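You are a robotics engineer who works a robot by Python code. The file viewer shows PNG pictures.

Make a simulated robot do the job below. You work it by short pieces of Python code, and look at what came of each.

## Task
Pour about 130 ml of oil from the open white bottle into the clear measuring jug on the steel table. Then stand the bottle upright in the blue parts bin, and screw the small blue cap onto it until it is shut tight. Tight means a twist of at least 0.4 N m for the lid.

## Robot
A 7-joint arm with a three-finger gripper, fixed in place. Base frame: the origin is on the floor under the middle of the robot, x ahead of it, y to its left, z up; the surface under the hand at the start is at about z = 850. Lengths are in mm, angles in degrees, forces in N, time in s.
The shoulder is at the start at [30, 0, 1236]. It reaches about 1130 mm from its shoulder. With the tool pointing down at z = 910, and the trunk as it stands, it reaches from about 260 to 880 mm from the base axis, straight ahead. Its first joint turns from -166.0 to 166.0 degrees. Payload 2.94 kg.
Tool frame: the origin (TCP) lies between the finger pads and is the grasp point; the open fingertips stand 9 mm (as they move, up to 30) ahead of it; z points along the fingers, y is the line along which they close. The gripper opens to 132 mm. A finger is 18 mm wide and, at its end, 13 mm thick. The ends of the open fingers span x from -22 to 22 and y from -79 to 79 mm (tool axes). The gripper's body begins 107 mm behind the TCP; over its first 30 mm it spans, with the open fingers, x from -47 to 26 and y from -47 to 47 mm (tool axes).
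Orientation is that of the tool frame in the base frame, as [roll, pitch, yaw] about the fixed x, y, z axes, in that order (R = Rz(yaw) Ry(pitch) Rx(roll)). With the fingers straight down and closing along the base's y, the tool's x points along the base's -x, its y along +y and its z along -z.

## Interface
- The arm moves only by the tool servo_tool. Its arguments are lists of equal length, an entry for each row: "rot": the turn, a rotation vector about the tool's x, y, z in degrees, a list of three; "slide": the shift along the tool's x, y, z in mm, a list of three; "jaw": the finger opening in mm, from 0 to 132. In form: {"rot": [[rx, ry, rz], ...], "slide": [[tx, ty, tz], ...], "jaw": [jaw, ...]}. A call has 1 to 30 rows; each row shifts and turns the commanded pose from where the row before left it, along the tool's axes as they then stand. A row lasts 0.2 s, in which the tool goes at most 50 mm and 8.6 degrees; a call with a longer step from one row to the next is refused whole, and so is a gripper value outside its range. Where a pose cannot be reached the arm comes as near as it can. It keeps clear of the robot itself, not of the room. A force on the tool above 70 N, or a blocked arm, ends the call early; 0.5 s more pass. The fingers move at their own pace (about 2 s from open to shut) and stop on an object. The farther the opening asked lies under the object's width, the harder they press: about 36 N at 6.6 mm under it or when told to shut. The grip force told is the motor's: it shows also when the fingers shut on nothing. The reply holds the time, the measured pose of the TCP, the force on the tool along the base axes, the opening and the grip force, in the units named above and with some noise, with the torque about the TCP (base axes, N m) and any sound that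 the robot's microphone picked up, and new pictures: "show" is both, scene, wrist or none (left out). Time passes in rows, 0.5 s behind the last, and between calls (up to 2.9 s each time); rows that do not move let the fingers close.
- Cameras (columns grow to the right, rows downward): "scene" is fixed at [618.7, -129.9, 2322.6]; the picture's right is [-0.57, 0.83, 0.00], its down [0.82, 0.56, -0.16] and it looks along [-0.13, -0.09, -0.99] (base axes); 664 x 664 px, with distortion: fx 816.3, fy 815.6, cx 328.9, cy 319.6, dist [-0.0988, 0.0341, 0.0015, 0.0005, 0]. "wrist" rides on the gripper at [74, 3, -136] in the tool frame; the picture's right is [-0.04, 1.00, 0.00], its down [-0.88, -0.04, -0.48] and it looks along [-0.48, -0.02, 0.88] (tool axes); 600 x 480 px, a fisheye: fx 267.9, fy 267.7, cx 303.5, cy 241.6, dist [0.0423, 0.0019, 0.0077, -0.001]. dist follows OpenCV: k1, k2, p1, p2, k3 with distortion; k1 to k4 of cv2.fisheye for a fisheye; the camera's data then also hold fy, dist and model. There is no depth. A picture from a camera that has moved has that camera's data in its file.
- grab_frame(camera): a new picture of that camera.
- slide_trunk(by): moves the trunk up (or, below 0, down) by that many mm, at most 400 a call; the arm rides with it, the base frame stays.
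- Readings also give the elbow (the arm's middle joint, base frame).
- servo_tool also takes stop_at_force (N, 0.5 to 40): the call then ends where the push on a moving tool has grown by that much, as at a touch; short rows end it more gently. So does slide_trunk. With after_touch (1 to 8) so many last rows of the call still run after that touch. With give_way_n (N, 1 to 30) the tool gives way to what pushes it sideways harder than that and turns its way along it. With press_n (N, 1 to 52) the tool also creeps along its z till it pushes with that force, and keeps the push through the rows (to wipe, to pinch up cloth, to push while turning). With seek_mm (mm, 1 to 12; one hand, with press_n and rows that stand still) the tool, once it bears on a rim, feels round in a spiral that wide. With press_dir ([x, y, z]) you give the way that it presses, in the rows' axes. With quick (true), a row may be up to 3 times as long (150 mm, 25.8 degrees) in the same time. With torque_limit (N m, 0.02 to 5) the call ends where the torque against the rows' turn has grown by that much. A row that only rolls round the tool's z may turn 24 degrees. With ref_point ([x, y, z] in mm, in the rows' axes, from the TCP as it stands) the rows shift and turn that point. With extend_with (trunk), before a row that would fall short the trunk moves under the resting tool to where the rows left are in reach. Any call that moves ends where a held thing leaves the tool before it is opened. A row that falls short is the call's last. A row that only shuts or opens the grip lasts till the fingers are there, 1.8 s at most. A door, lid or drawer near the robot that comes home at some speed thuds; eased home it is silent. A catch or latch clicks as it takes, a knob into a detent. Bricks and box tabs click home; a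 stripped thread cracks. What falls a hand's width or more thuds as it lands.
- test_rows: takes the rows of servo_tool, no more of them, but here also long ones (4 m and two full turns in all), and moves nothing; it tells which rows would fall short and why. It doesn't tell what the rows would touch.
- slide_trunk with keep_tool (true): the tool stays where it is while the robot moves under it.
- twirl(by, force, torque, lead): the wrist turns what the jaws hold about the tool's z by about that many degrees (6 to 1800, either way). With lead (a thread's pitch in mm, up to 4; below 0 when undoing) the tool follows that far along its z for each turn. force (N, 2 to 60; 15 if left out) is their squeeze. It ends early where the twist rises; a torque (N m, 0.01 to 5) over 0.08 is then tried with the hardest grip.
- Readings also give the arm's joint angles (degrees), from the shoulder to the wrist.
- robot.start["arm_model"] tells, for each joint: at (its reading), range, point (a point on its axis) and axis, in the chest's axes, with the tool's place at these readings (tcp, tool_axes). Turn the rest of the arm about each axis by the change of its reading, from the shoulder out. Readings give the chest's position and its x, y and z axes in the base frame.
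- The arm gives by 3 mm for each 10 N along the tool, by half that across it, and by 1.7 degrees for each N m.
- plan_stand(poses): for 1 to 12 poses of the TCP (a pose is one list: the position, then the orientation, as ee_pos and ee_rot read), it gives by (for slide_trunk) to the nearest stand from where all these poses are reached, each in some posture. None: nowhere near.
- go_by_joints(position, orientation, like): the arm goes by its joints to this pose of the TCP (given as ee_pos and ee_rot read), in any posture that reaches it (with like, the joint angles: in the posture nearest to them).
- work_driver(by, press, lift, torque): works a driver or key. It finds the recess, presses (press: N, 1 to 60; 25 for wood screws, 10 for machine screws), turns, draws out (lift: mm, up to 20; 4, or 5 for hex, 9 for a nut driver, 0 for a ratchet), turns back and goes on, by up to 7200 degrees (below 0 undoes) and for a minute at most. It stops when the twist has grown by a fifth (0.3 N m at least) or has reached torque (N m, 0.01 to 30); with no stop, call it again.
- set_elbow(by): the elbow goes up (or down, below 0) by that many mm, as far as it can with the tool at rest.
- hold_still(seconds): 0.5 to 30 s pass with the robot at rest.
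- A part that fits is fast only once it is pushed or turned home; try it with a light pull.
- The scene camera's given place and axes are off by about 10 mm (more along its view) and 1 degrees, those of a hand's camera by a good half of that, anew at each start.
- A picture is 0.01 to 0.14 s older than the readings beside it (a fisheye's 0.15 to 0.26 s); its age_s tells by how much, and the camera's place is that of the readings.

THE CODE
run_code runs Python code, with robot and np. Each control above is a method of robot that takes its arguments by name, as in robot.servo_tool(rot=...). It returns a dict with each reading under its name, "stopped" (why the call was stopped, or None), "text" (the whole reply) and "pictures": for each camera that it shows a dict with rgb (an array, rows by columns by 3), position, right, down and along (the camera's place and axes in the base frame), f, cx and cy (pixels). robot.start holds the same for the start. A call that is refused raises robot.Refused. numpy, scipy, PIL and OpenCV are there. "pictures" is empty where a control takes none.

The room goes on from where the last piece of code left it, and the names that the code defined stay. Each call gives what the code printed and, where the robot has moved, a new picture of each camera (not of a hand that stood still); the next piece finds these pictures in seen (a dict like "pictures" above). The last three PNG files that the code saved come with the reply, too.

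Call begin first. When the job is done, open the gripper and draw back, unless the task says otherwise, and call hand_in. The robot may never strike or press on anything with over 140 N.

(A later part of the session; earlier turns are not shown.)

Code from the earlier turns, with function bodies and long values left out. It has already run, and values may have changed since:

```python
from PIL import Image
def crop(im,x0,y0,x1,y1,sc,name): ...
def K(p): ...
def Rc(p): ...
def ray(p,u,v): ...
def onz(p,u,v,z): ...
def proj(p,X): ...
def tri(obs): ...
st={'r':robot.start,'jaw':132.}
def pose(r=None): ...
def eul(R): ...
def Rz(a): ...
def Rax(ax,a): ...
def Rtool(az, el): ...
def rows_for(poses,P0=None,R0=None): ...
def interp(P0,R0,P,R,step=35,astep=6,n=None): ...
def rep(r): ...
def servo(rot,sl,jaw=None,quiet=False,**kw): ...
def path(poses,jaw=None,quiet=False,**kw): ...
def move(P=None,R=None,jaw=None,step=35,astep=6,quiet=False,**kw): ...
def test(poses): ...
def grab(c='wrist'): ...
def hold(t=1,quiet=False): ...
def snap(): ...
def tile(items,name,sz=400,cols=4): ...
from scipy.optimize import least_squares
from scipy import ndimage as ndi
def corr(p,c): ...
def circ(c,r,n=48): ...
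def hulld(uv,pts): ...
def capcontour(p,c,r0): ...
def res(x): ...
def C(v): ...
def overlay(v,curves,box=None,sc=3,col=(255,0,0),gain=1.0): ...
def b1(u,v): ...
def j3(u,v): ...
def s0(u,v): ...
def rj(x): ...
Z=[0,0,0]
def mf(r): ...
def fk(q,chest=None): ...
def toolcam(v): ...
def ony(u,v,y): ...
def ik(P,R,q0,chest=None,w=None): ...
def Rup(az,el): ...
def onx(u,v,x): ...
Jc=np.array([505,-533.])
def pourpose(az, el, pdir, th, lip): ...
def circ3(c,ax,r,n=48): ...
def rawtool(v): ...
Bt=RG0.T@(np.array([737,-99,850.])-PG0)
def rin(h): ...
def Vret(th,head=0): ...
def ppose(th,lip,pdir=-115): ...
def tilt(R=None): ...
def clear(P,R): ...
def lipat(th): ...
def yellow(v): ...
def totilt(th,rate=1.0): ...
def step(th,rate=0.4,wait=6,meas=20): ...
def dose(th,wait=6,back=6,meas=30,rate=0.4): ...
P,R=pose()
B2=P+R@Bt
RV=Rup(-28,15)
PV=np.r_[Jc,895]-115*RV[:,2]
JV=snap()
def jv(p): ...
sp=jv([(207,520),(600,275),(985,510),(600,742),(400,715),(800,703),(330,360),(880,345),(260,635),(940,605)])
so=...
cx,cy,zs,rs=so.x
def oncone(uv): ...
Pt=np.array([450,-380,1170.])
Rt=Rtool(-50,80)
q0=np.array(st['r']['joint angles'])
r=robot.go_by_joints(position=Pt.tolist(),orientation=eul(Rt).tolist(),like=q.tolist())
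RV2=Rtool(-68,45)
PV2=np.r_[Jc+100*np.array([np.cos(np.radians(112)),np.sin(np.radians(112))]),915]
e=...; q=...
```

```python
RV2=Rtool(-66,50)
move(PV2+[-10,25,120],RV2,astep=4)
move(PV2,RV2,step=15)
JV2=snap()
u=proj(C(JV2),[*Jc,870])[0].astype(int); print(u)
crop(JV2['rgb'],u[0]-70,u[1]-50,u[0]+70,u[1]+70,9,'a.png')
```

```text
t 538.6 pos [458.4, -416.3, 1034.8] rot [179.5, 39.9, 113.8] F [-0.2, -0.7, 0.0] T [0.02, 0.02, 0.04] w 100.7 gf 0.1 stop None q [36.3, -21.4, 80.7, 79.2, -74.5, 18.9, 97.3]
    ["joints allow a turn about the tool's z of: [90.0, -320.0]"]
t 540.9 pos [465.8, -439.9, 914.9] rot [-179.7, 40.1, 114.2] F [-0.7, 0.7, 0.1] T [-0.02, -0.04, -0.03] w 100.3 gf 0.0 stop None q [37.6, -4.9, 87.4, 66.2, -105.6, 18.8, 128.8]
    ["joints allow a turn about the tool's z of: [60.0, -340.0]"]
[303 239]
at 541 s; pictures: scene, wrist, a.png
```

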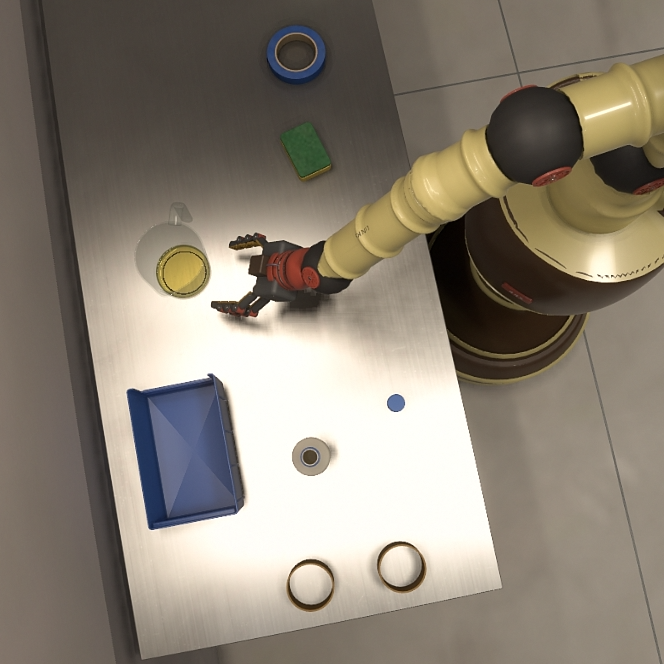

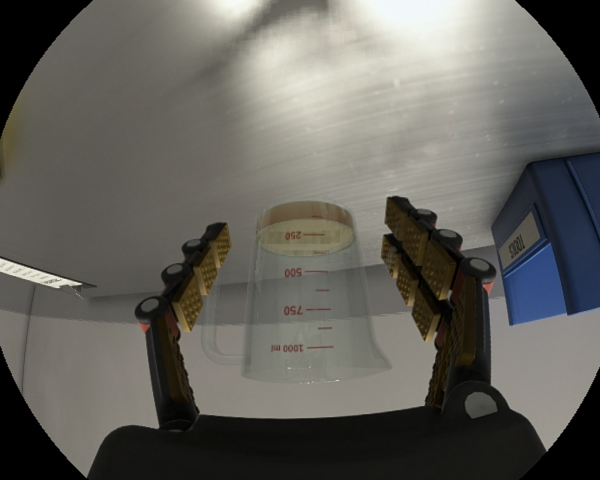

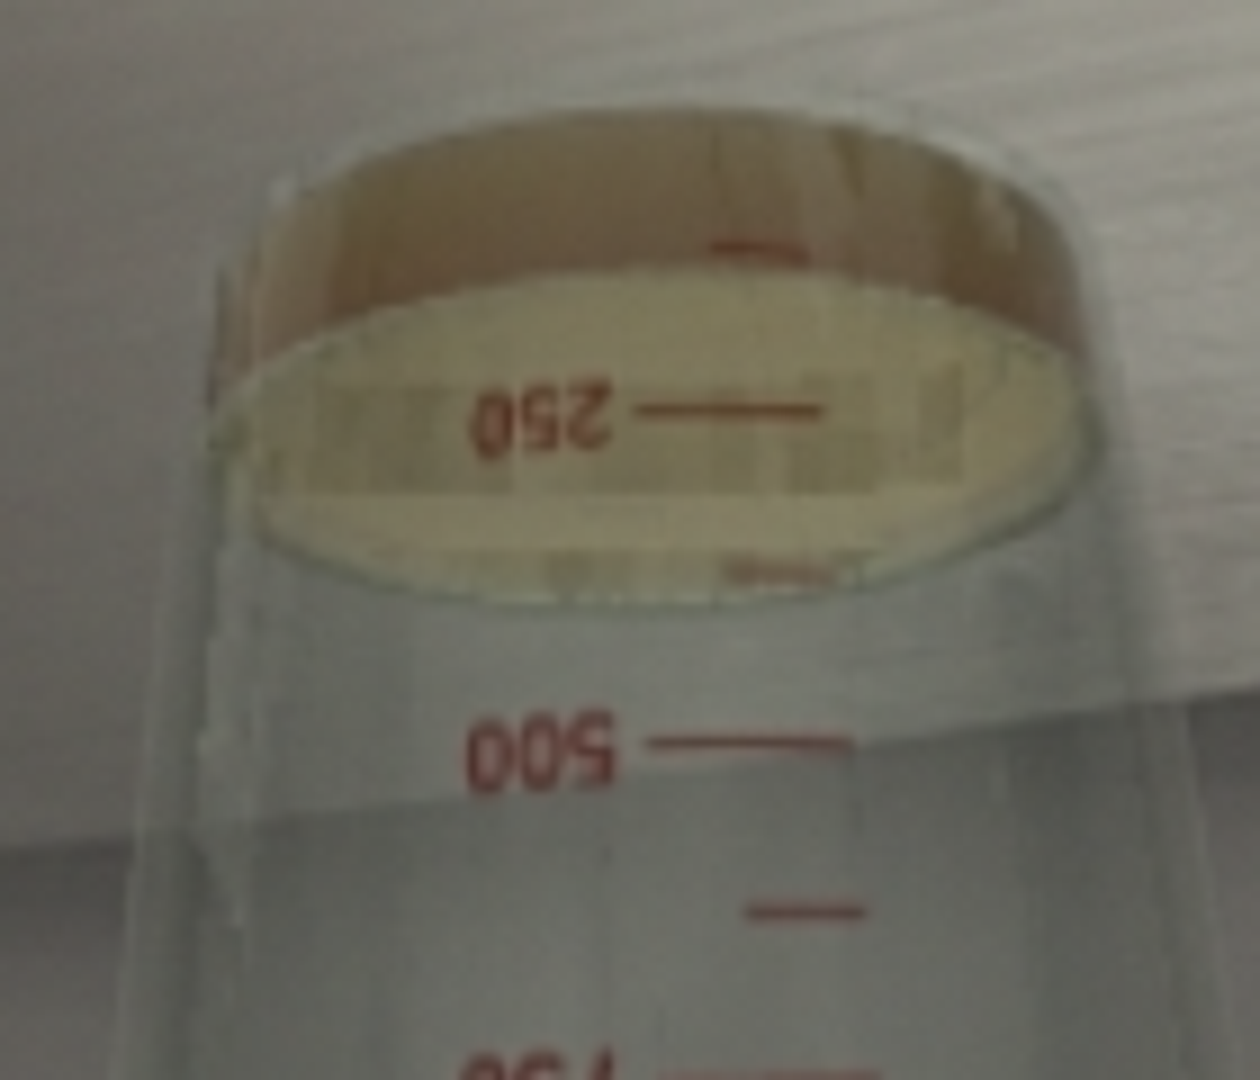

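```python
move(PV2+[-10,25,120],RV2,step=20,quiet=True)
move([480,-360,1130],Rtool(-50,90),astep=4)
RT=Rtool(-45,90)
move([650,-148,1120],RT,jaw=60); m1=snap()
move([650,-148,1070],RT,step=15); m2=snap()
Xm2=np.array([650,-148,1019.])
ims=[]
for v in (m1,m2):
    u=proj(C(v),Xm2)[0].astype(int); ims.append(overlay(v,[circ(Xm2,13.5,40),circ(Xm2-[0,0,17],16,40)],(u[0]-45,u[1]-45,u[0]+45,u[1]+45),7))
Image.fromarray(np.hstack(ims)).save('a.png')
```

```text
t 546.0 pos [476.7, -363.5, 1128.6] rot [179.6, 0.2, 130.0] F [-0.5, 0.0, -0.3] T [0.02, 0.02, -0.02] w 100.0 gf 0.0 stop None q [39.3, 22.2, 4.4, 102.5, 0.5, 50.4, 10.3]
    ["joints allow a turn about the tool's z of: [160.0, -180.0]"]
t 548.6 pos [651.0, -147.5, 1118.5] rot [-179.5, -0.1, 135.1] F [-0.9, 0.7, 0.4] T [-0.01, 0.01, 0.01] w 60.6 gf 0.0 stop None q [13.3, 30.0, 4.0, 91.2, -0.4, 54.9, 31.9]
    ["joints allow a turn about the tool's z of: [140.0, -200.0]"]
t 550.4 pos [650.9, -148.9, 1069.9] rot [179.5, -0.1, 135.0] F [0.3, -1.0, -0.2] T [0.01, -0.03, -0.01] w 60.6 gf 0.1 stop None q [13.7, 31.9, 6.5, 92.2, 0.6, 49.0, 30.9]
    ["joints allow a turn about the tool's z of: [140.0, -200.0]"]
at 551 s; pictures: scene, wrist, a.png
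```

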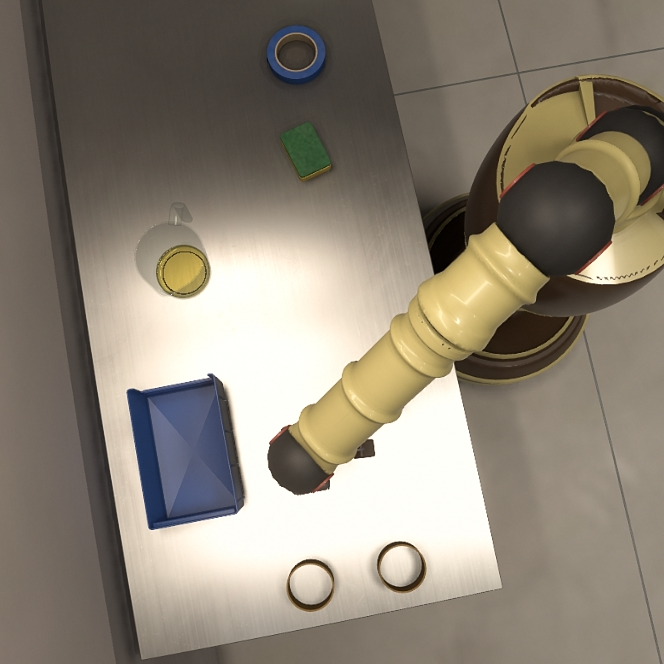

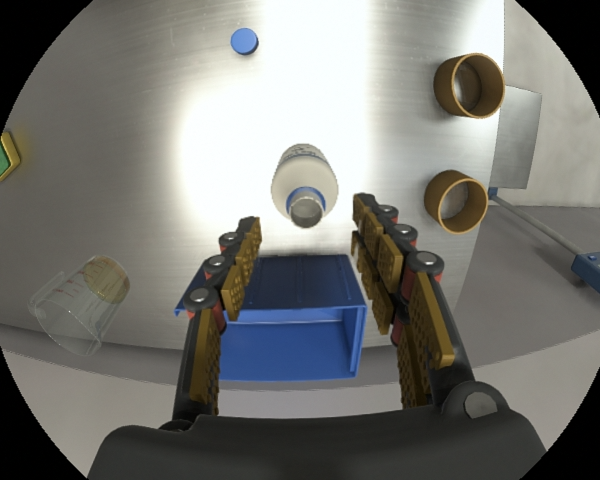

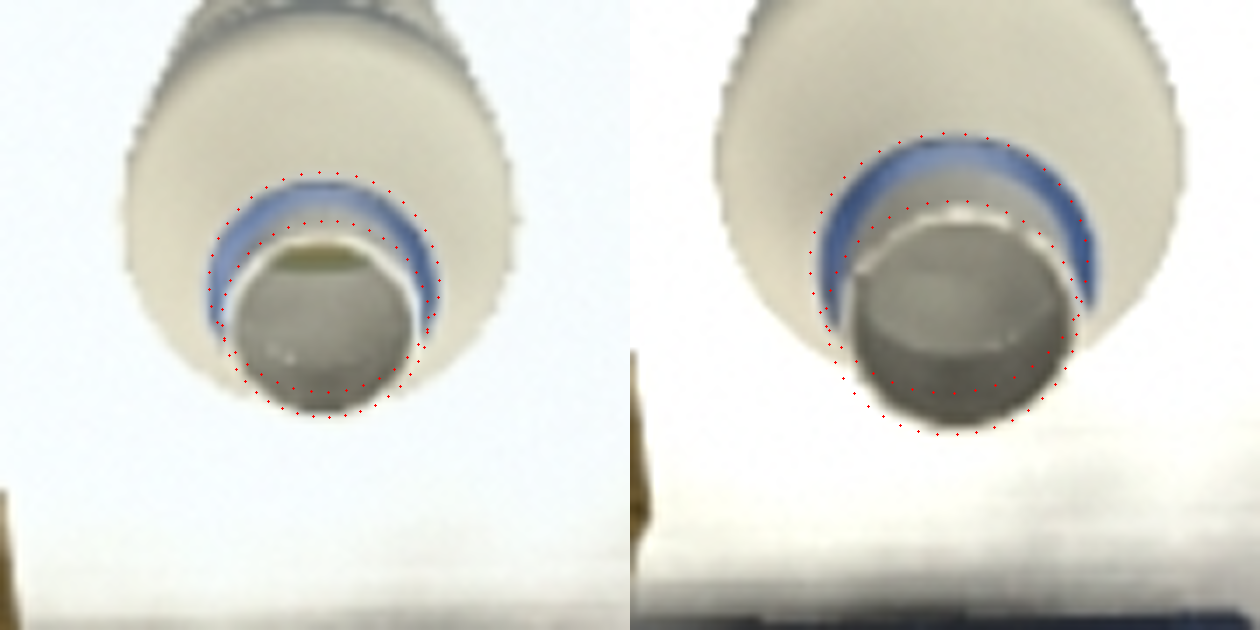

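```python
def blue_edge(v,c3,ax,r,span=4,angs=None,thr=12):
    # outer edge points of a blue ring; v has corrected pose
    im=v['rgb'].astype(float); bl=im[...,2]-im[...,0]
    cu=proj(v,circ3(np.array(c3,float),np.array(ax,float),r,72)); c=cu.mean(0); out=[]
    for u in cu:
        n=(u-c)/np.linalg.norm(u-c); t=np.arange(-span,span,.1); pp=u+t[:,None]*n
        s_=ndi.map_coordinates(bl,[pp[:,1],pp[:,0]],order=1); g=-ndi.gaussian_filter1d(s_,5,order=1)*10; i=g.argmax()
        if g[i]>thr and 3<i<len(t)-4 and s_[:i].max()>25: out.append(pp[i])
    return np.array(out)
def fit_collar(v,guess,ax=(0,0,1),r=16,span=5):
    g=np.array(guess,float)
    for it in range(3):
        e=blue_edge(v,g,ax,r,span if it==0 else 3)
        so=least_squares(lambda x:hulld(proj(v,circ3(np.r_[x[:2],g[2]],np.array(ax,float),x[2],120)),e),[g[0],g[1],r],loss='soft_l1',f_scale=.5)
        g[:2]=so.x[:2]; r=so.x[2]
    return g,round(r,2),len(e),round(so.fun.std(),2)
for v in (m1,m2): print(fit_collar(C(v),[650,-148,1002]))
move([650.6,-147.8,1036],RT,step=6,stop_at_force=4)
m3=snap(); print(fit_collar(C(m3),[650,-148,1002]))
P,R=pose(); print('tool frame',fit_collar(toolcam(m3),R.T@(np.array([650,-148,1002])-P)))
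Image.fromarray(overlay(rawtool(m3),[circ([0,0,P[2]-1019],13.5,40),circ([0,0,P[2]-1002],16,40)],(220,160,400,290),6)).save('a.png')
```

```text
(array([ 650.83, -149.33, 1002.  ]), np.float64(16.22), 42, np.float64(0.11))
(array([ 651.29, -147.8 , 1002.  ]), np.float64(16.13), 41, np.float64(0.12))
t 552.9 pos [651.0, -147.7, 1035.8] rot [-179.8, -0.3, 134.9] F [-0.5, -0.5, -0.1] T [0.01, -0.03, -0.01] w 60.6 gf 0.1 stop None q [13.5, 34.0, 7.9, 91.8, 0.1, 46.4, 31.5]
    ["joints allow a turn about the tool's z of: [140.0, -200.0]"]
(array([ 651.41, -149.72, 1002.  ]), np.float64(15.84), 32, np.float64(0.14))
tool frame (array([-0.71, -0.58, 33.71]), np.float64(15.77), 31, np.float64(0.16))
at 553 s; pictures: scene, wrist, a.png
```

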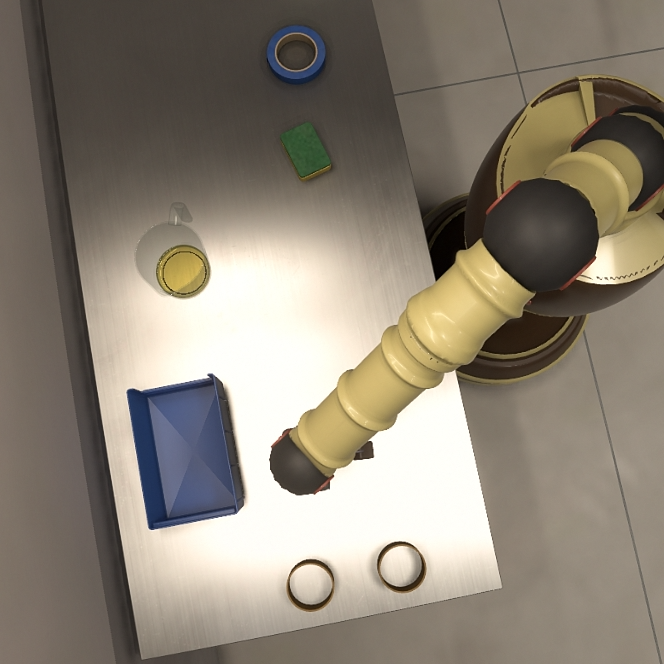

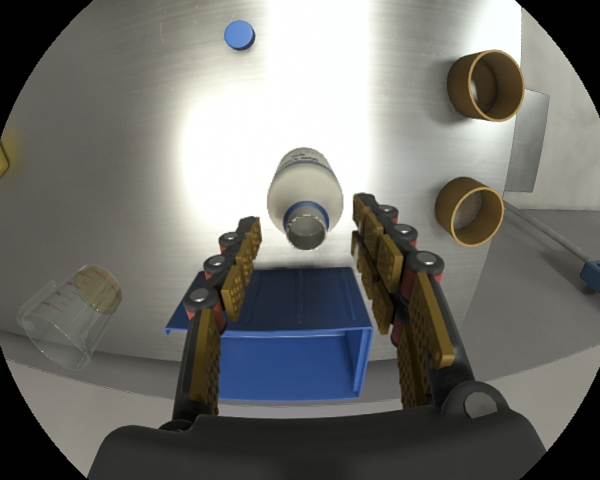

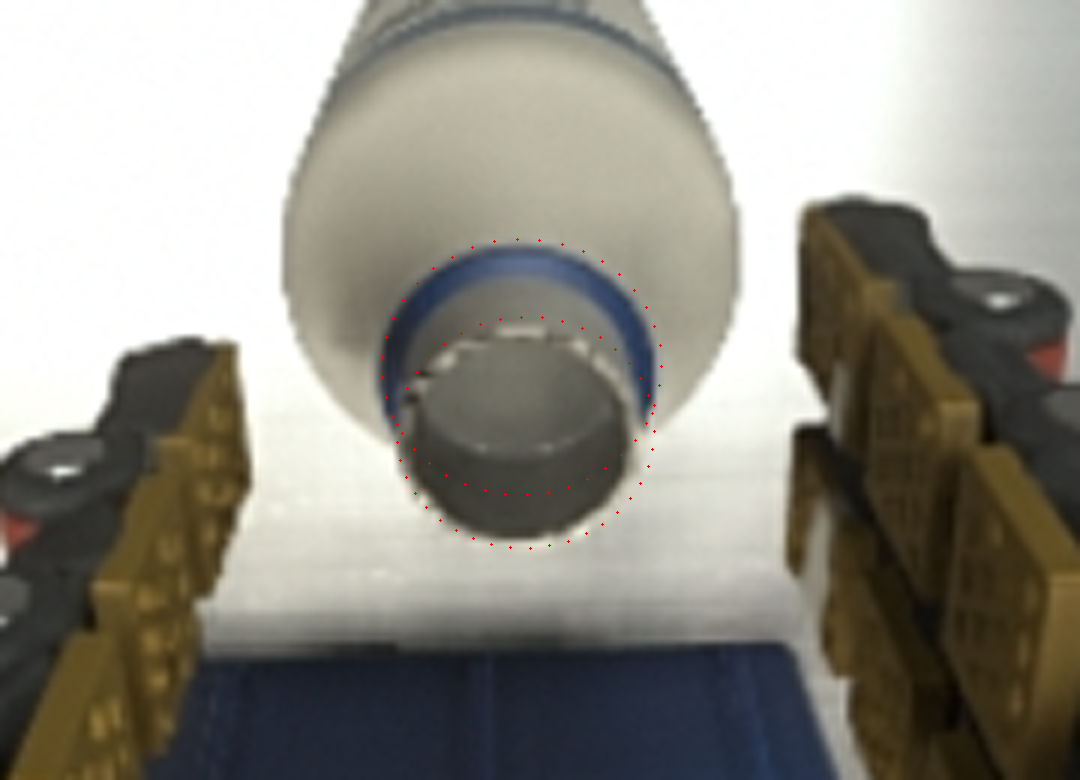

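```python
servo([Z],[[-0.5,-0.6,1.5]],38)
servo([Z]*6,[Z]*6,[32,17,17,17,17,17])
hold(1); PN0,RN0=pose(); n0=snap()
servo([Z]*4,[[0,0,-2]]*4)
hold(2); n1=snap()
for v in (n0,n1): print('tool frame',fit_collar(toolcam(v),[0,0,32]))
Image.fromarray(np.hstack([overlay(rawtool(v),[],(240,140,380,290),5) for v in (n0,n1)])).save('a.png')
```

```text
t 554.3 pos [650.8, -147.8, 1034.4] rot [-179.8, -0.3, 134.9] F [-0.3, -0.6, 0.3] T [0.02, -0.01, 0.01] w 38.3 gf 0.5 stop None q [13.5, 34.1, 7.9, 91.8, 0.1, 46.3, 31.5]
    ["joints allow a turn about the tool's z of: [140.0, -200.0]"]
t 557.4 pos [651.3, -146.2, 1034.9] rot [-179.6, -0.1, 134.9] F [0.6, 0.0, 0.5] T [0.0, -0.03, 0.0] w 24.9 gf 35.5 stop None q [13.3, 33.9, 8.0, 91.9, -0.4, 46.2, 32.0]
    ['mean force: [0.11, 0.1, -0.05]', "joints allow a turn about the tool's z of: [140.0, -200.0]"]
t 558.4 pos [651.2, -146.2, 1034.8] rot [-179.6, -0.1, 134.9] F [0.2, -0.7, 1.0] T [0.02, -0.01, 0.0] w 24.9 gf 34.9 stop None q [13.3, 33.9, 8.0, 91.9, -0.4, 46.2, 31.9]
    ['mean force: [0.32, 0.0, 0.14]']
t 560.0 pos [650.7, -147.2, 1044.3] rot [-179.6, -0.1, 134.9] F [0.5, -0.6, -1.3] T [0.03, -0.03, 0.02] w 24.9 gf 35.2 stop None q [13.4, 33.5, 7.7, 91.8, -0.4, 47.0, 31.8]
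    ["joints allow a turn about the tool's z of: [140.0, -200.0]"]
t 562.0 pos [650.8, -147.1, 1044.1] rot [-179.6, -0.1, 134.9] F [-0.6, -0.4, -1.8] T [-0.02, -0.03, 0.02] w 24.9 gf 34.7 stop None q [13.4, 33.5, 7.7, 91.8, -0.4, 47.0, 31.9]
    ['mean force: [0.14, -0.02, -1.52]']
tool frame (array([ 0.77, -0.05, 32.  ]), np.float64(14.96), 19, np.float64(0.1))
tool frame (array([ 0.76, -0.09, 32.  ]), np.float64(14.99), 19, np.float64(0.09))
at 563 s; pictures: scene, wrist, a.png
```

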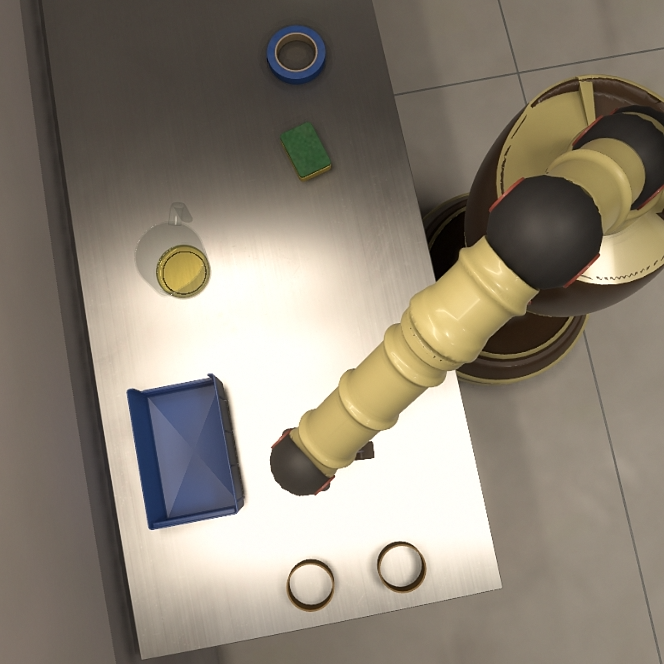

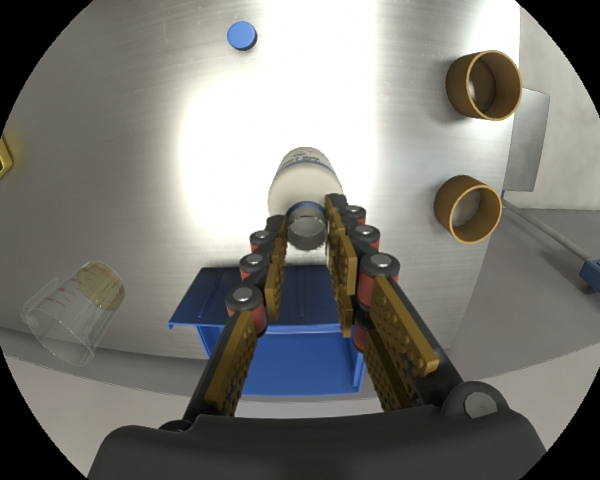

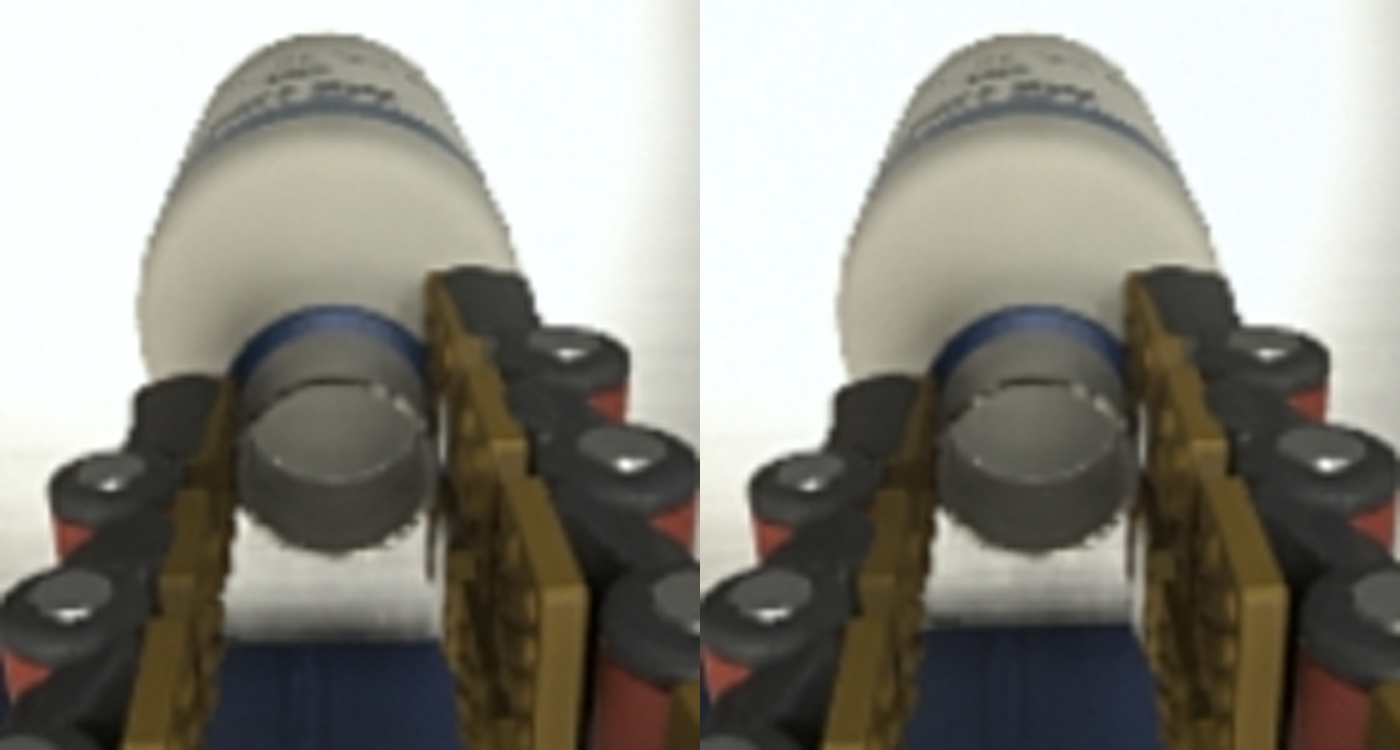

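```python
PB=np.array([753,-322.])
test([(np.array([651,-147,1195.]),RN0),(np.r_[PB,1195],RN0),(np.r_[PB,1038],RN0)])
move([651,-147,1195.],RN0,step=18)
r=move(np.r_[PB,1195],RN0,step=15)
v=snap(); print(fit_collar(toolcam(v),[0,0,32]))
fl=np.array([[636,-360.6],[729.7,-453.7],[885,-300.5],[792.5,-205.7]])
cur=[np.vstack([np.c_[np.linspace(fl[i],fl[(i+1)%4],30),np.full(30,855)] for i in range(4)]),circ([*PB,855],32,40)]
Image.fromarray(overlay(v,cur,(170,80,450,300),4)).save('a.png')
```

```text
every row is in reach
t 564.9 pos [650.9, -145.8, 1195.0] rot [-179.5, -0.1, 134.9] F [-0.5, -0.6, -2.4] T [0.0, -0.01, 0.01] w 24.9 gf 34.8 stop None q [13.2, 26.6, 2.3, 87.8, -0.3, 63.3, 31.9]
    ["joints allow a turn about the tool's z of: [140.0, -200.0]"]
t 568.7 pos [753.5, -324.0, 1193.9] rot [-179.9, 0.0, 135.2] F [0.0, 0.2, -0.4] T [0.0, -0.01, -0.03] w 24.9 gf 35.0 stop None q [24.2, 52.0, -4.7, 52.7, 0.0, 79.6, 20.7]
    ["joints allow a turn about the tool's z of: [150.0, -190.0]"]
(array([ 0.25, -0.24, 32.  ]), np.float64(15.43), 24, np.float64(0.2))
at 569 s; pictures: scene, wrist, a.png
```

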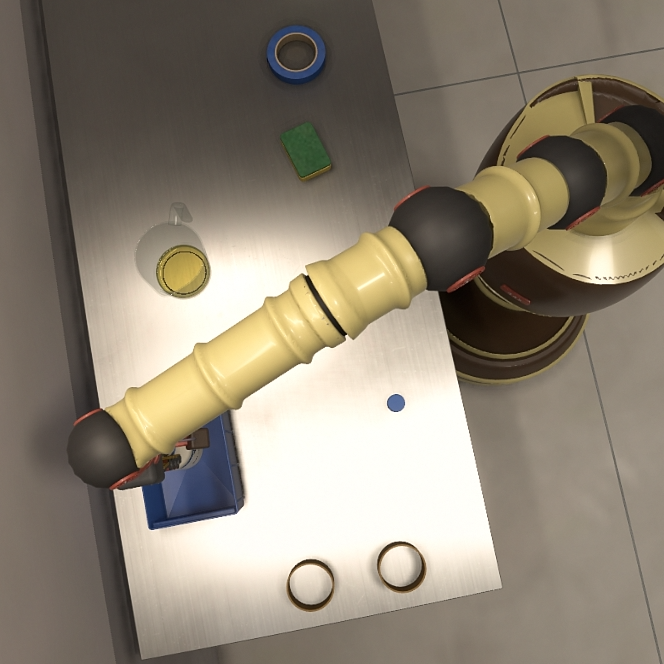

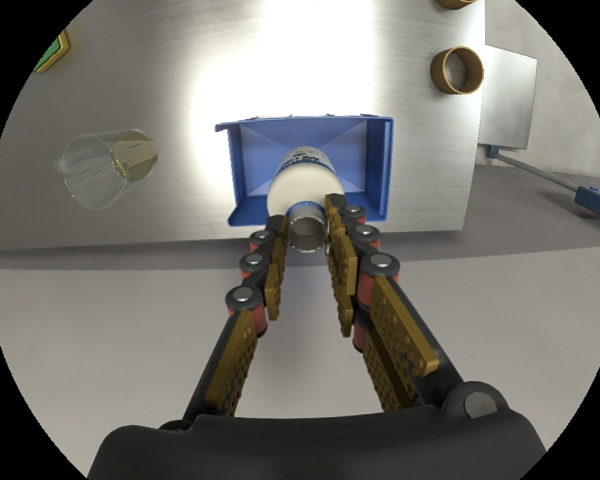

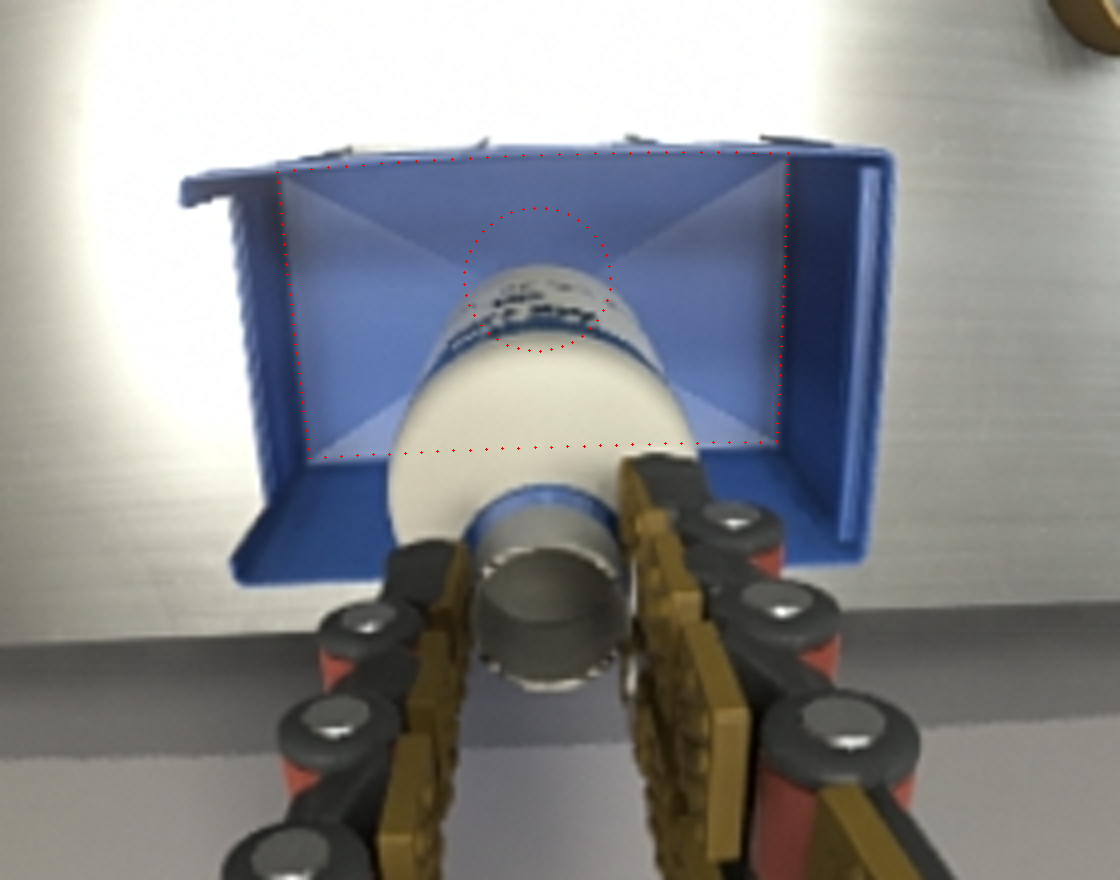

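```python
move(np.r_[PB,1056],RN0,step=14)
r=move(np.r_[PB,1030],RN0,step=1.5,stop_at_force=3)
r=hold(2); v=snap(); print(fit_collar(toolcam(v),[0,0,32]))
```

```text
t 572.3 pos [753.3, -321.5, 1053.4] rot [-180.0, -0.1, 134.6] F [-0.7, -0.2, -2.2] T [-0.03, -0.01, -0.02] w 24.9 gf 34.5 stop None q [24.1, 54.0, 1.9, 58.4, 0.0, 65.4, 21.4]
    ["joints allow a turn about the tool's z of: [150.0, -190.0]"]
t 575.8 pos [751.8, -322.0, 1039.0] rot [-179.3, -0.3, 135.0] F [-0.6, -1.2, 0.2] T [-0.08, 0.01, 0.02] w 24.9 gf 34.5 stop stopped in row 15: the force on the tool changed by as much as was asked; the commanded pose now lies on the row's line, as far along as the tool got q [24.0, 55.0, 2.4, 58.1, -0.5, 64.7, 21.2]
    ["joints allow a turn about the tool's z of: [150.0, -190.0]", "stopped in row 15: the force on the tool changed by as much as was asked; the commanded pose now lies on the row's line, as far along as the tool got"]
t 577.8 pos [751.8, -322.0, 1039.0] rot [-179.3, -0.3, 135.0] F [0.1, 0.1, 0.5] T [-0.09, 0.04, -0.04] w 24.9 gf 35.4 stop None q [24.0, 55.0, 2.4, 58.1, -0.5, 64.6, 21.2]
    ['mean force: [-0.22, -0.34, 0.25]']
(array([ 0.04, -0.23, 32.  ]), np.float64(15.62), 23, np.float64(0.09))
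at 578 s; pictures: scene, wrist
```

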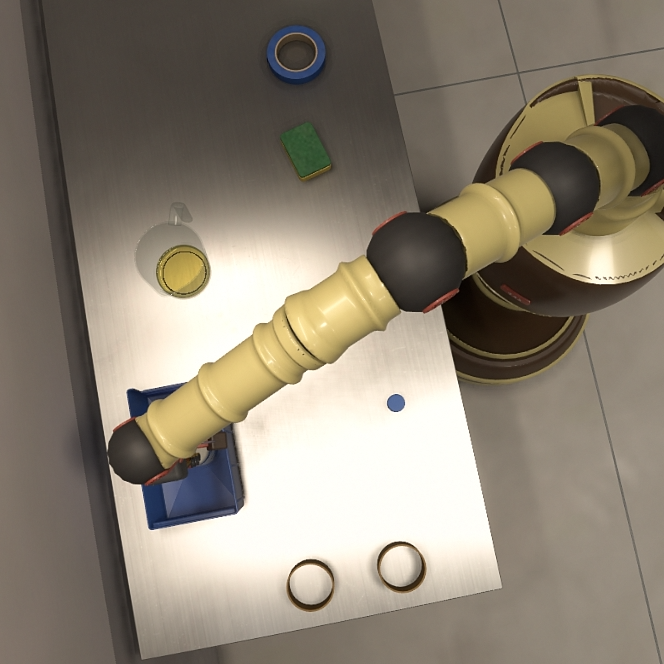

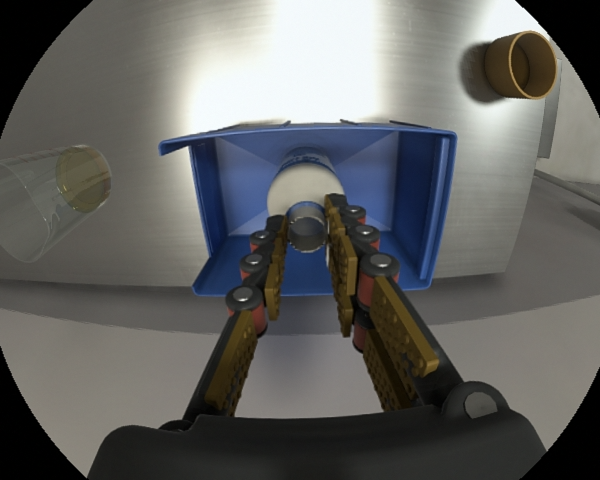

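```python
servo([Z]*5,[Z]*5,55)
k=[]
v=snap(); print(fit_collar(C(v),[752,-322,1006]),fit_collar(toolcam(v),[0,0,32.5])); k.append(v)
move([752,-322,1075],RT,step=10,quiet=True); v=snap(); print(fit_collar(C(v),[752,-322,1006])); k.append(v)
move([752,-322,1110],RT,step=15,quiet=True); v=snap(); print(fit_collar(C(v),[752,-322,1006])); k.append(v)
move([560,-160,1100],Rtool(0,90),quiet=True)
CAP=np.array([489.7,-76.2])
RC=Rtool(0,90)
move(np.r_[CAP,930],RC)
c1=snap(); move(np.r_[CAP,905],RC,step=8); c2=snap()
Image.fromarray(np.hstack([overlay(v,[circ([*CAP,867],15.6,40),circ([*CAP,850.5],15.6,40)],(250,160,360,270),6) for v in (c1,c2)])).save('a.png')
```

```text
t 580.0 pos [752.1, -321.5, 1038.9] rot [-179.2, -0.4, 135.0] F [0.9, -0.3, 0.0] T [0.02, -0.04, -0.01] w 55.0 gf 0.1 stop None q [24.0, 55.1, 2.4, 58.0, -0.5, 64.8, 21.2]
    ['mean force: [0.04, -0.01, -0.11]', "joints allow a turn about the tool's z of: [150.0, -190.0]"]
(array([ 749.68, -323.43, 1006.  ]), np.float64(15.86), 38, np.float64(0.11)) (array([ 0.06, -0.83, 32.5 ]), np.float64(15.91), 38, np.float64(0.16))
(array([ 751.61, -323.21, 1006.  ]), np.float64(16.06), 42, np.float64(0.17))
(array([ 750.53, -322.82, 1006.  ]), np.float64(16.2), 42, np.float64(0.12))
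t 588.5 pos [492.2, -74.7, 927.4] rot [179.7, 0.0, 179.8] F [0.3, 0.4, 0.4] T [0.01, 0.0, 0.01] w 55.0 gf 0.1 stop None q [9.5, 20.7, 27.2, 110.4, 0.6, 21.4, -9.9]
    ["joints allow a turn about the tool's z of: [180.0, -160.0]"]
t 590.0 pos [488.6, -78.0, 906.4] rot [-179.7, -0.1, -179.6] F [0.5, -0.1, 0.8] T [-0.02, -0.01, -0.01] w 55.0 gf 0.1 stop None q [9.5, 22.5, 28.6, 109.9, -0.6, 18.7, -9.3]
    ["joints allow a turn about the tool's z of: [180.0, -160.0]"]
at 591 s; pictures: scene, wrist, a.png
```

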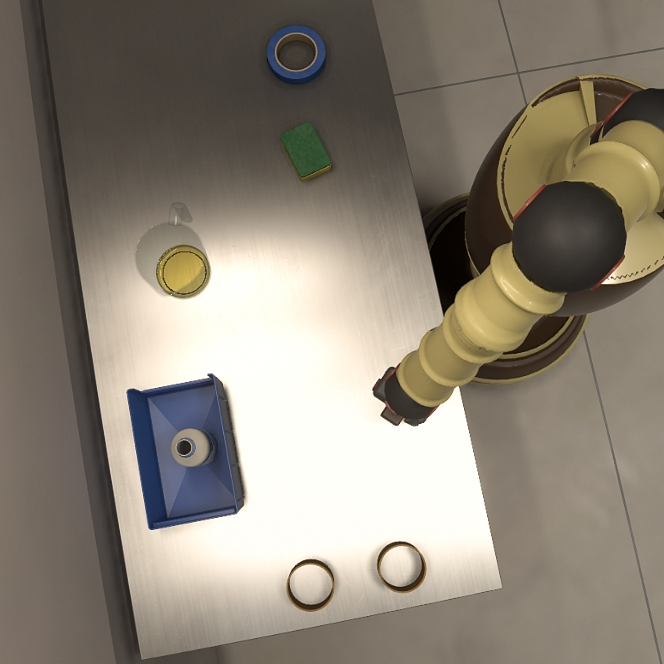

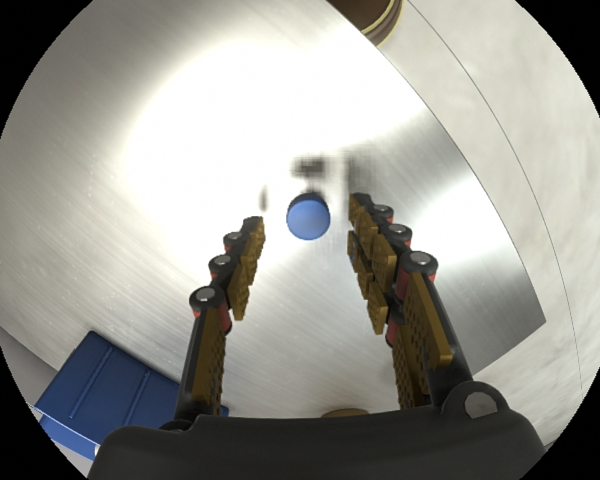

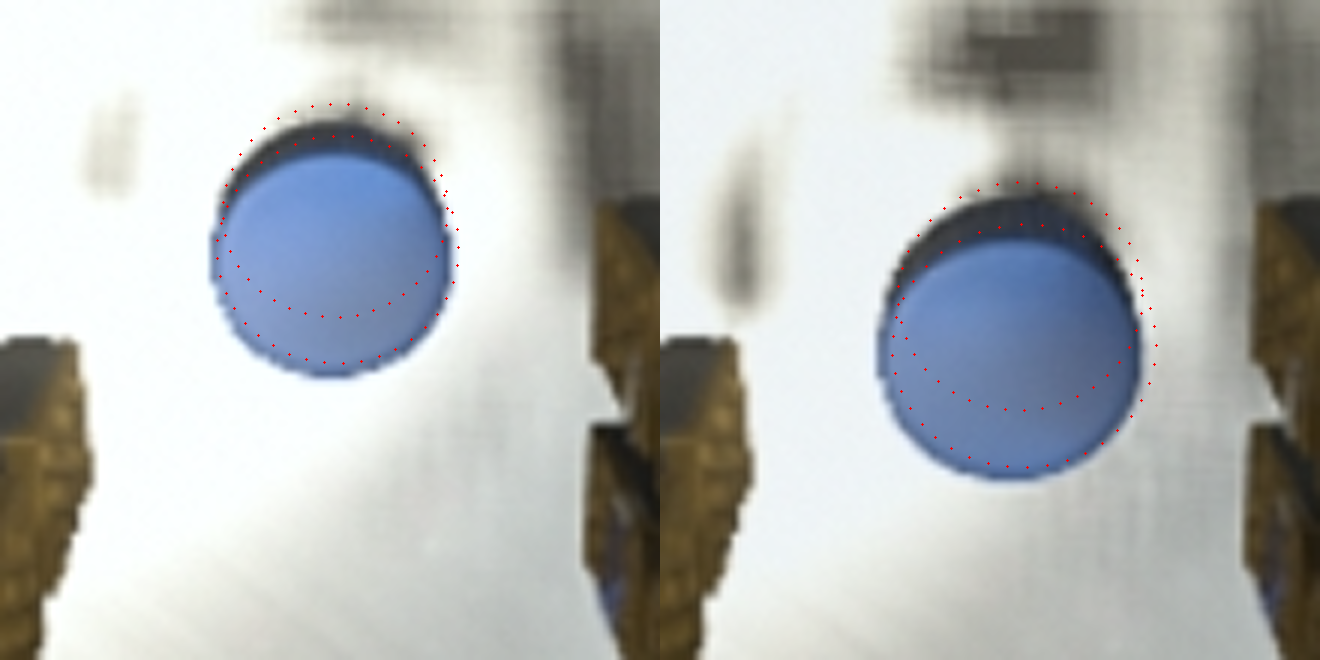

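```python
def fit_cap(v,guess,r=15.6,h=16.5,free_r=True):
    # tool frame; guess = centre of the top face
    T=toolcam(v); g=np.array(guess,float); im=v['rgb'].astype(float); bl=im[...,2]-im[...,0]
    for it in range(3):
        cu=proj(T,circ(g,r,72)); c=cu.mean(0); e=[]
        for u in cu:
            n=(u-c)/np.linalg.norm(u-c); t=np.arange(-5,5,.1); pp=u+t[:,None]*n
            s_=ndi.map_coordinates(bl,[pp[:,1],pp[:,0]],order=1); gg=-ndi.gaussian_filter1d(s_,5,order=1)*10; i=gg.argmax()
            if gg[i]>8 and 3<i<len(t)-4: e.append(pp[i])
        e=np.array(e)
        so=least_squares(lambda x:hulld(proj(T,circ([x[0],x[1],g[2]],x[2],120)),e),[g[0],g[1],r],loss='soft_l1',f_scale=.4); g[:2]=so.x[:2]; r=so.x[2]
    return g,round(r,2),len(e),round(so.fun.std(),2)
P,R=pose(); f=fit_cap(c2,[0,0,P[2]-867]); print(f, fit_cap(c1,[0,0,927.4-867]))
servo([Z],[[f[0][0],f[0][1],0]],44)
servo([Z]*2,[[0,0,9]]*2)
v=snap(); f=fit_cap(v,[0,0,pose()[0][2]-867]); print(f)
r=servo([Z]*14,[[0,0,1]]*14,stop_at_force=3)
r=hold(1); v=snap(); f=fit_cap(v,[0,0,pose()[0][2]-867]); print(f)
Image.fromarray(overlay(rawtool(v),[circ(f[0],15.6,40),circ(f[0]+[0,0,16.5],15.6,40)],(240,170,380,290),7)).save('a.png')
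```

```text
(array([-1.57,  1.09, 39.6 ]), np.float64(15.63), 72, np.float64(0.16)) (array([ 2.8 , -0.64, 60.4 ]), np.float64(15.7), 72, np.float64(0.2))
t 591.3 pos [490.2, -76.0, 906.3] rot [-179.7, -0.1, -179.6] F [0.6, 0.4, -0.2] T [0.04, 0.01, 0.0] w 44.1 gf 0.0 stop None q [9.3, 22.7, 28.5, 109.7, -0.7, 18.9, -8.9]
    ["joints allow a turn about the tool's z of: [180.0, -160.0]"]
t 592.2 pos [491.6, -77.5, 888.8] rot [-179.7, -0.1, -179.6] F [0.3, -0.5, 0.2] T [0.02, -0.04, 0.04] w 44.1 gf 0.1 stop None q [9.5, 24.5, 29.4, 108.7, -0.7, 17.2, -9.1]
    ["joints allow a turn about the tool's z of: [180.0, -160.0]"]
(array([ 0.36,  0.72, 21.7 ]), np.float64(15.6), 72, np.float64(0.2))
t 595.3 pos [490.3, -75.9, 879.8] rot [-179.8, -0.1, -179.6] F [1.1, -0.3, 1.5] T [0.04, -0.01, 0.03] w 44.1 gf 0.1 stop stopped in row 10: the force on the tool changed by as much as was asked; the commanded pose now lies on the row's line, as far along as the tool got q [9.4, 25.4, 29.9, 108.1, -0.6, 16.3, -9.1]
    ["joints allow a turn about the tool's z of: [180.0, -160.0]", "stopped in row 10: the force on the tool changed by as much as was asked; the commanded pose now lies on the row's line, as far along as the tool got"]
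t 596.3 pos [490.3, -75.9, 879.8] rot [-179.8, -0.1, -179.6] F [0.8, -0.7, 1.8] T [0.05, 0.0, -0.01] w 44.1 gf 0.1 stop None q [9.4, 25.4, 29.9, 108.2, -0.5, 16.3, -9.1]
    ['mean force: [0.3, -0.2, 1.71]']
(array([-0.18, -0.37, 12.8 ]), np.float64(15.58), 72, np.float64(0.18))
at 597 s; pictures: scene, wrist, a.png
```

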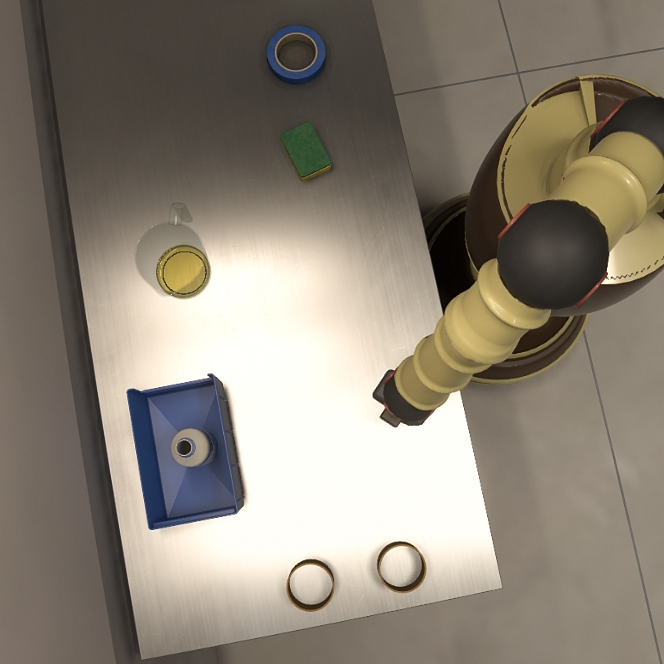

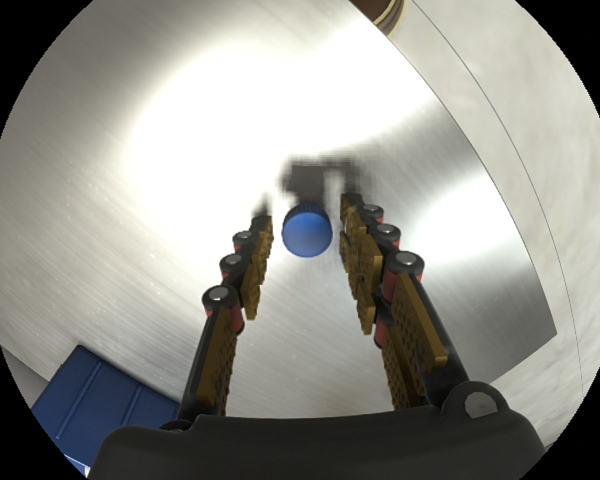

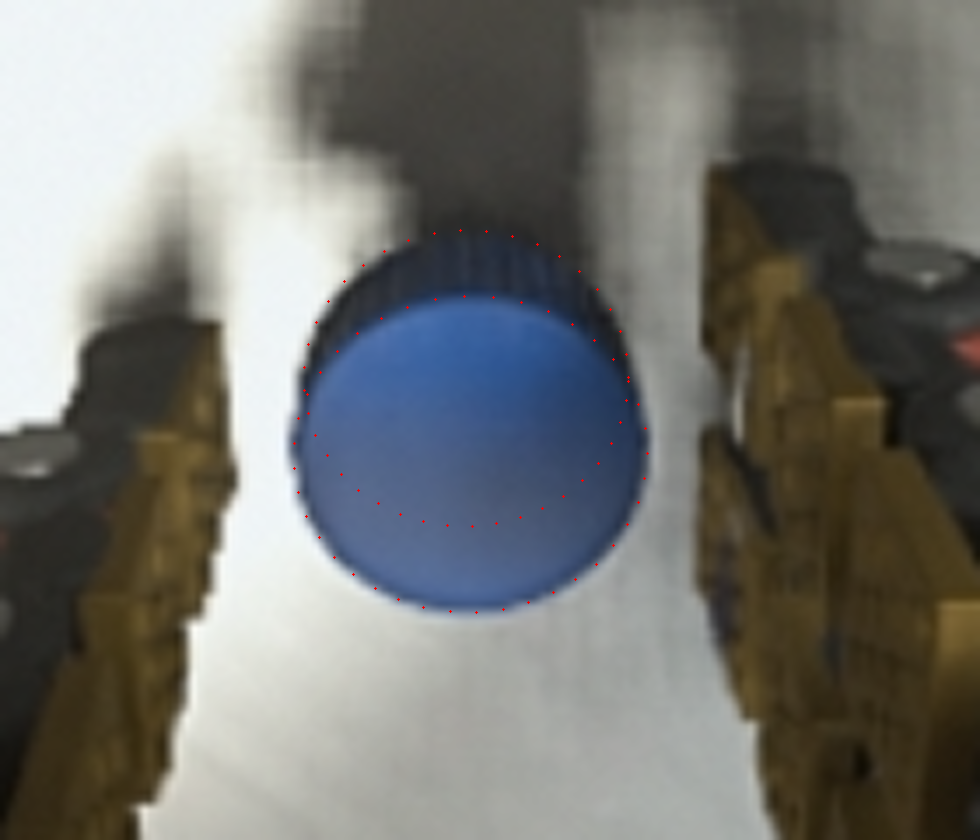

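```python
servo([Z]*2,[[0,-0.1,-1.6]]*2)
servo([Z]*6,[Z]*6,[36,20,20,20,20,20])
hold(1); PC0,RC0=pose(); v=snap(); print(fit_cap(v,[0,0,16.2]))
servo([Z]*4,[[0,0,-3]]*4); hold(1); v=snap(); print(fit_cap(v,[0,0,16.2]))
move(np.r_[CAP,1100],RC0,step=25); cv_=snap(); f=fit_cap(cv_,[0,0,16.2]); print(f)
Image.fromarray(overlay(rawtool(cv_),[circ(f[0],15.6,40),circ(f[0]+[0,0,16.5],15.6,40)],(240,170,380,290),7,gain=1.3)).save('a.png')
```

```text
t 597.4 pos [489.7, -76.9, 883.0] rot [-179.7, -0.1, -179.6] F [-0.5, 0.5, -0.5] T [-0.03, -0.02, -0.01] w 44.1 gf 0.1 stop None q [9.5, 25.0, 29.7, 108.3, -0.7, 16.6, -9.1]
    ["joints allow a turn about the tool's z of: [180.0, -160.0]"]
t 599.6 pos [489.4, -76.8, 882.9] rot [-179.7, -0.2, -179.6] F [-0.2, 0.0, -0.4] T [-0.01, -0.02, 0.01] w 30.3 gf 33.1 stop None q [9.4, 25.0, 29.7, 108.3, -0.9, 16.7, -8.8]
    ['mean force: [-0.08, 0.08, -0.1]', "joints allow a turn about the tool's z of: [180.0, -160.0]"]
t 600.6 pos [489.4, -76.8, 882.9] rot [-179.7, -0.2, -179.6] F [0.5, 0.1, 0.4] T [0.0, 0.01, 0.03] w 30.3 gf 33.5 stop None q [9.4, 25.0, 29.7, 108.3, -0.9, 16.7, -8.8]
    ['mean force: [0.0, -0.19, 0.01]']
(array([-0.16, -0.23, 16.2 ]), np.float64(15.78), 72, np.float64(0.36))
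t 602.2 pos [490.6, -77.5, 894.6] rot [-179.7, -0.2, -179.6] F [-0.1, -0.5, -0.2] T [0.01, -0.04, -0.03] w 30.3 gf 33.8 stop None q [9.4, 23.8, 29.3, 108.9, -0.9, 17.7, -8.9]
    ["joints allow a turn about the tool's z of: [180.0, -160.0]"]
t 603.2 pos [490.8, -77.6, 894.5] rot [-179.7, -0.2, -179.6] F [-0.4, -0.5, -0.6] T [-0.03, 0.0, 0.0] w 30.3 gf 33.9 stop None q [9.4, 23.9, 29.3, 108.9, -0.8, 17.8, -8.9]
    ['mean force: [-0.25, -0.03, -0.23]']
(array([-0.14, -0.25, 16.2 ]), np.float64(15.81), 72, np.float64(0.47))
t 606.0 pos [489.3, -73.0, 1101.7] rot [-179.7, 0.0, -179.6] F [0.1, 0.7, -0.9] T [-0.01, 0.01, 0.03] w 30.3 gf 32.8 stop None q [9.1, 5.5, 18.7, 113.4, -0.4, 42.1, -9.1]
    ["joints allow a turn about the tool's z of: [180.0, -160.0]"]
(array([-0.11, -0.28, 16.2 ]), np.float64(15.79), 72, np.float64(0.28))
at 606 s; pictures: scene, wrist, a.png
```

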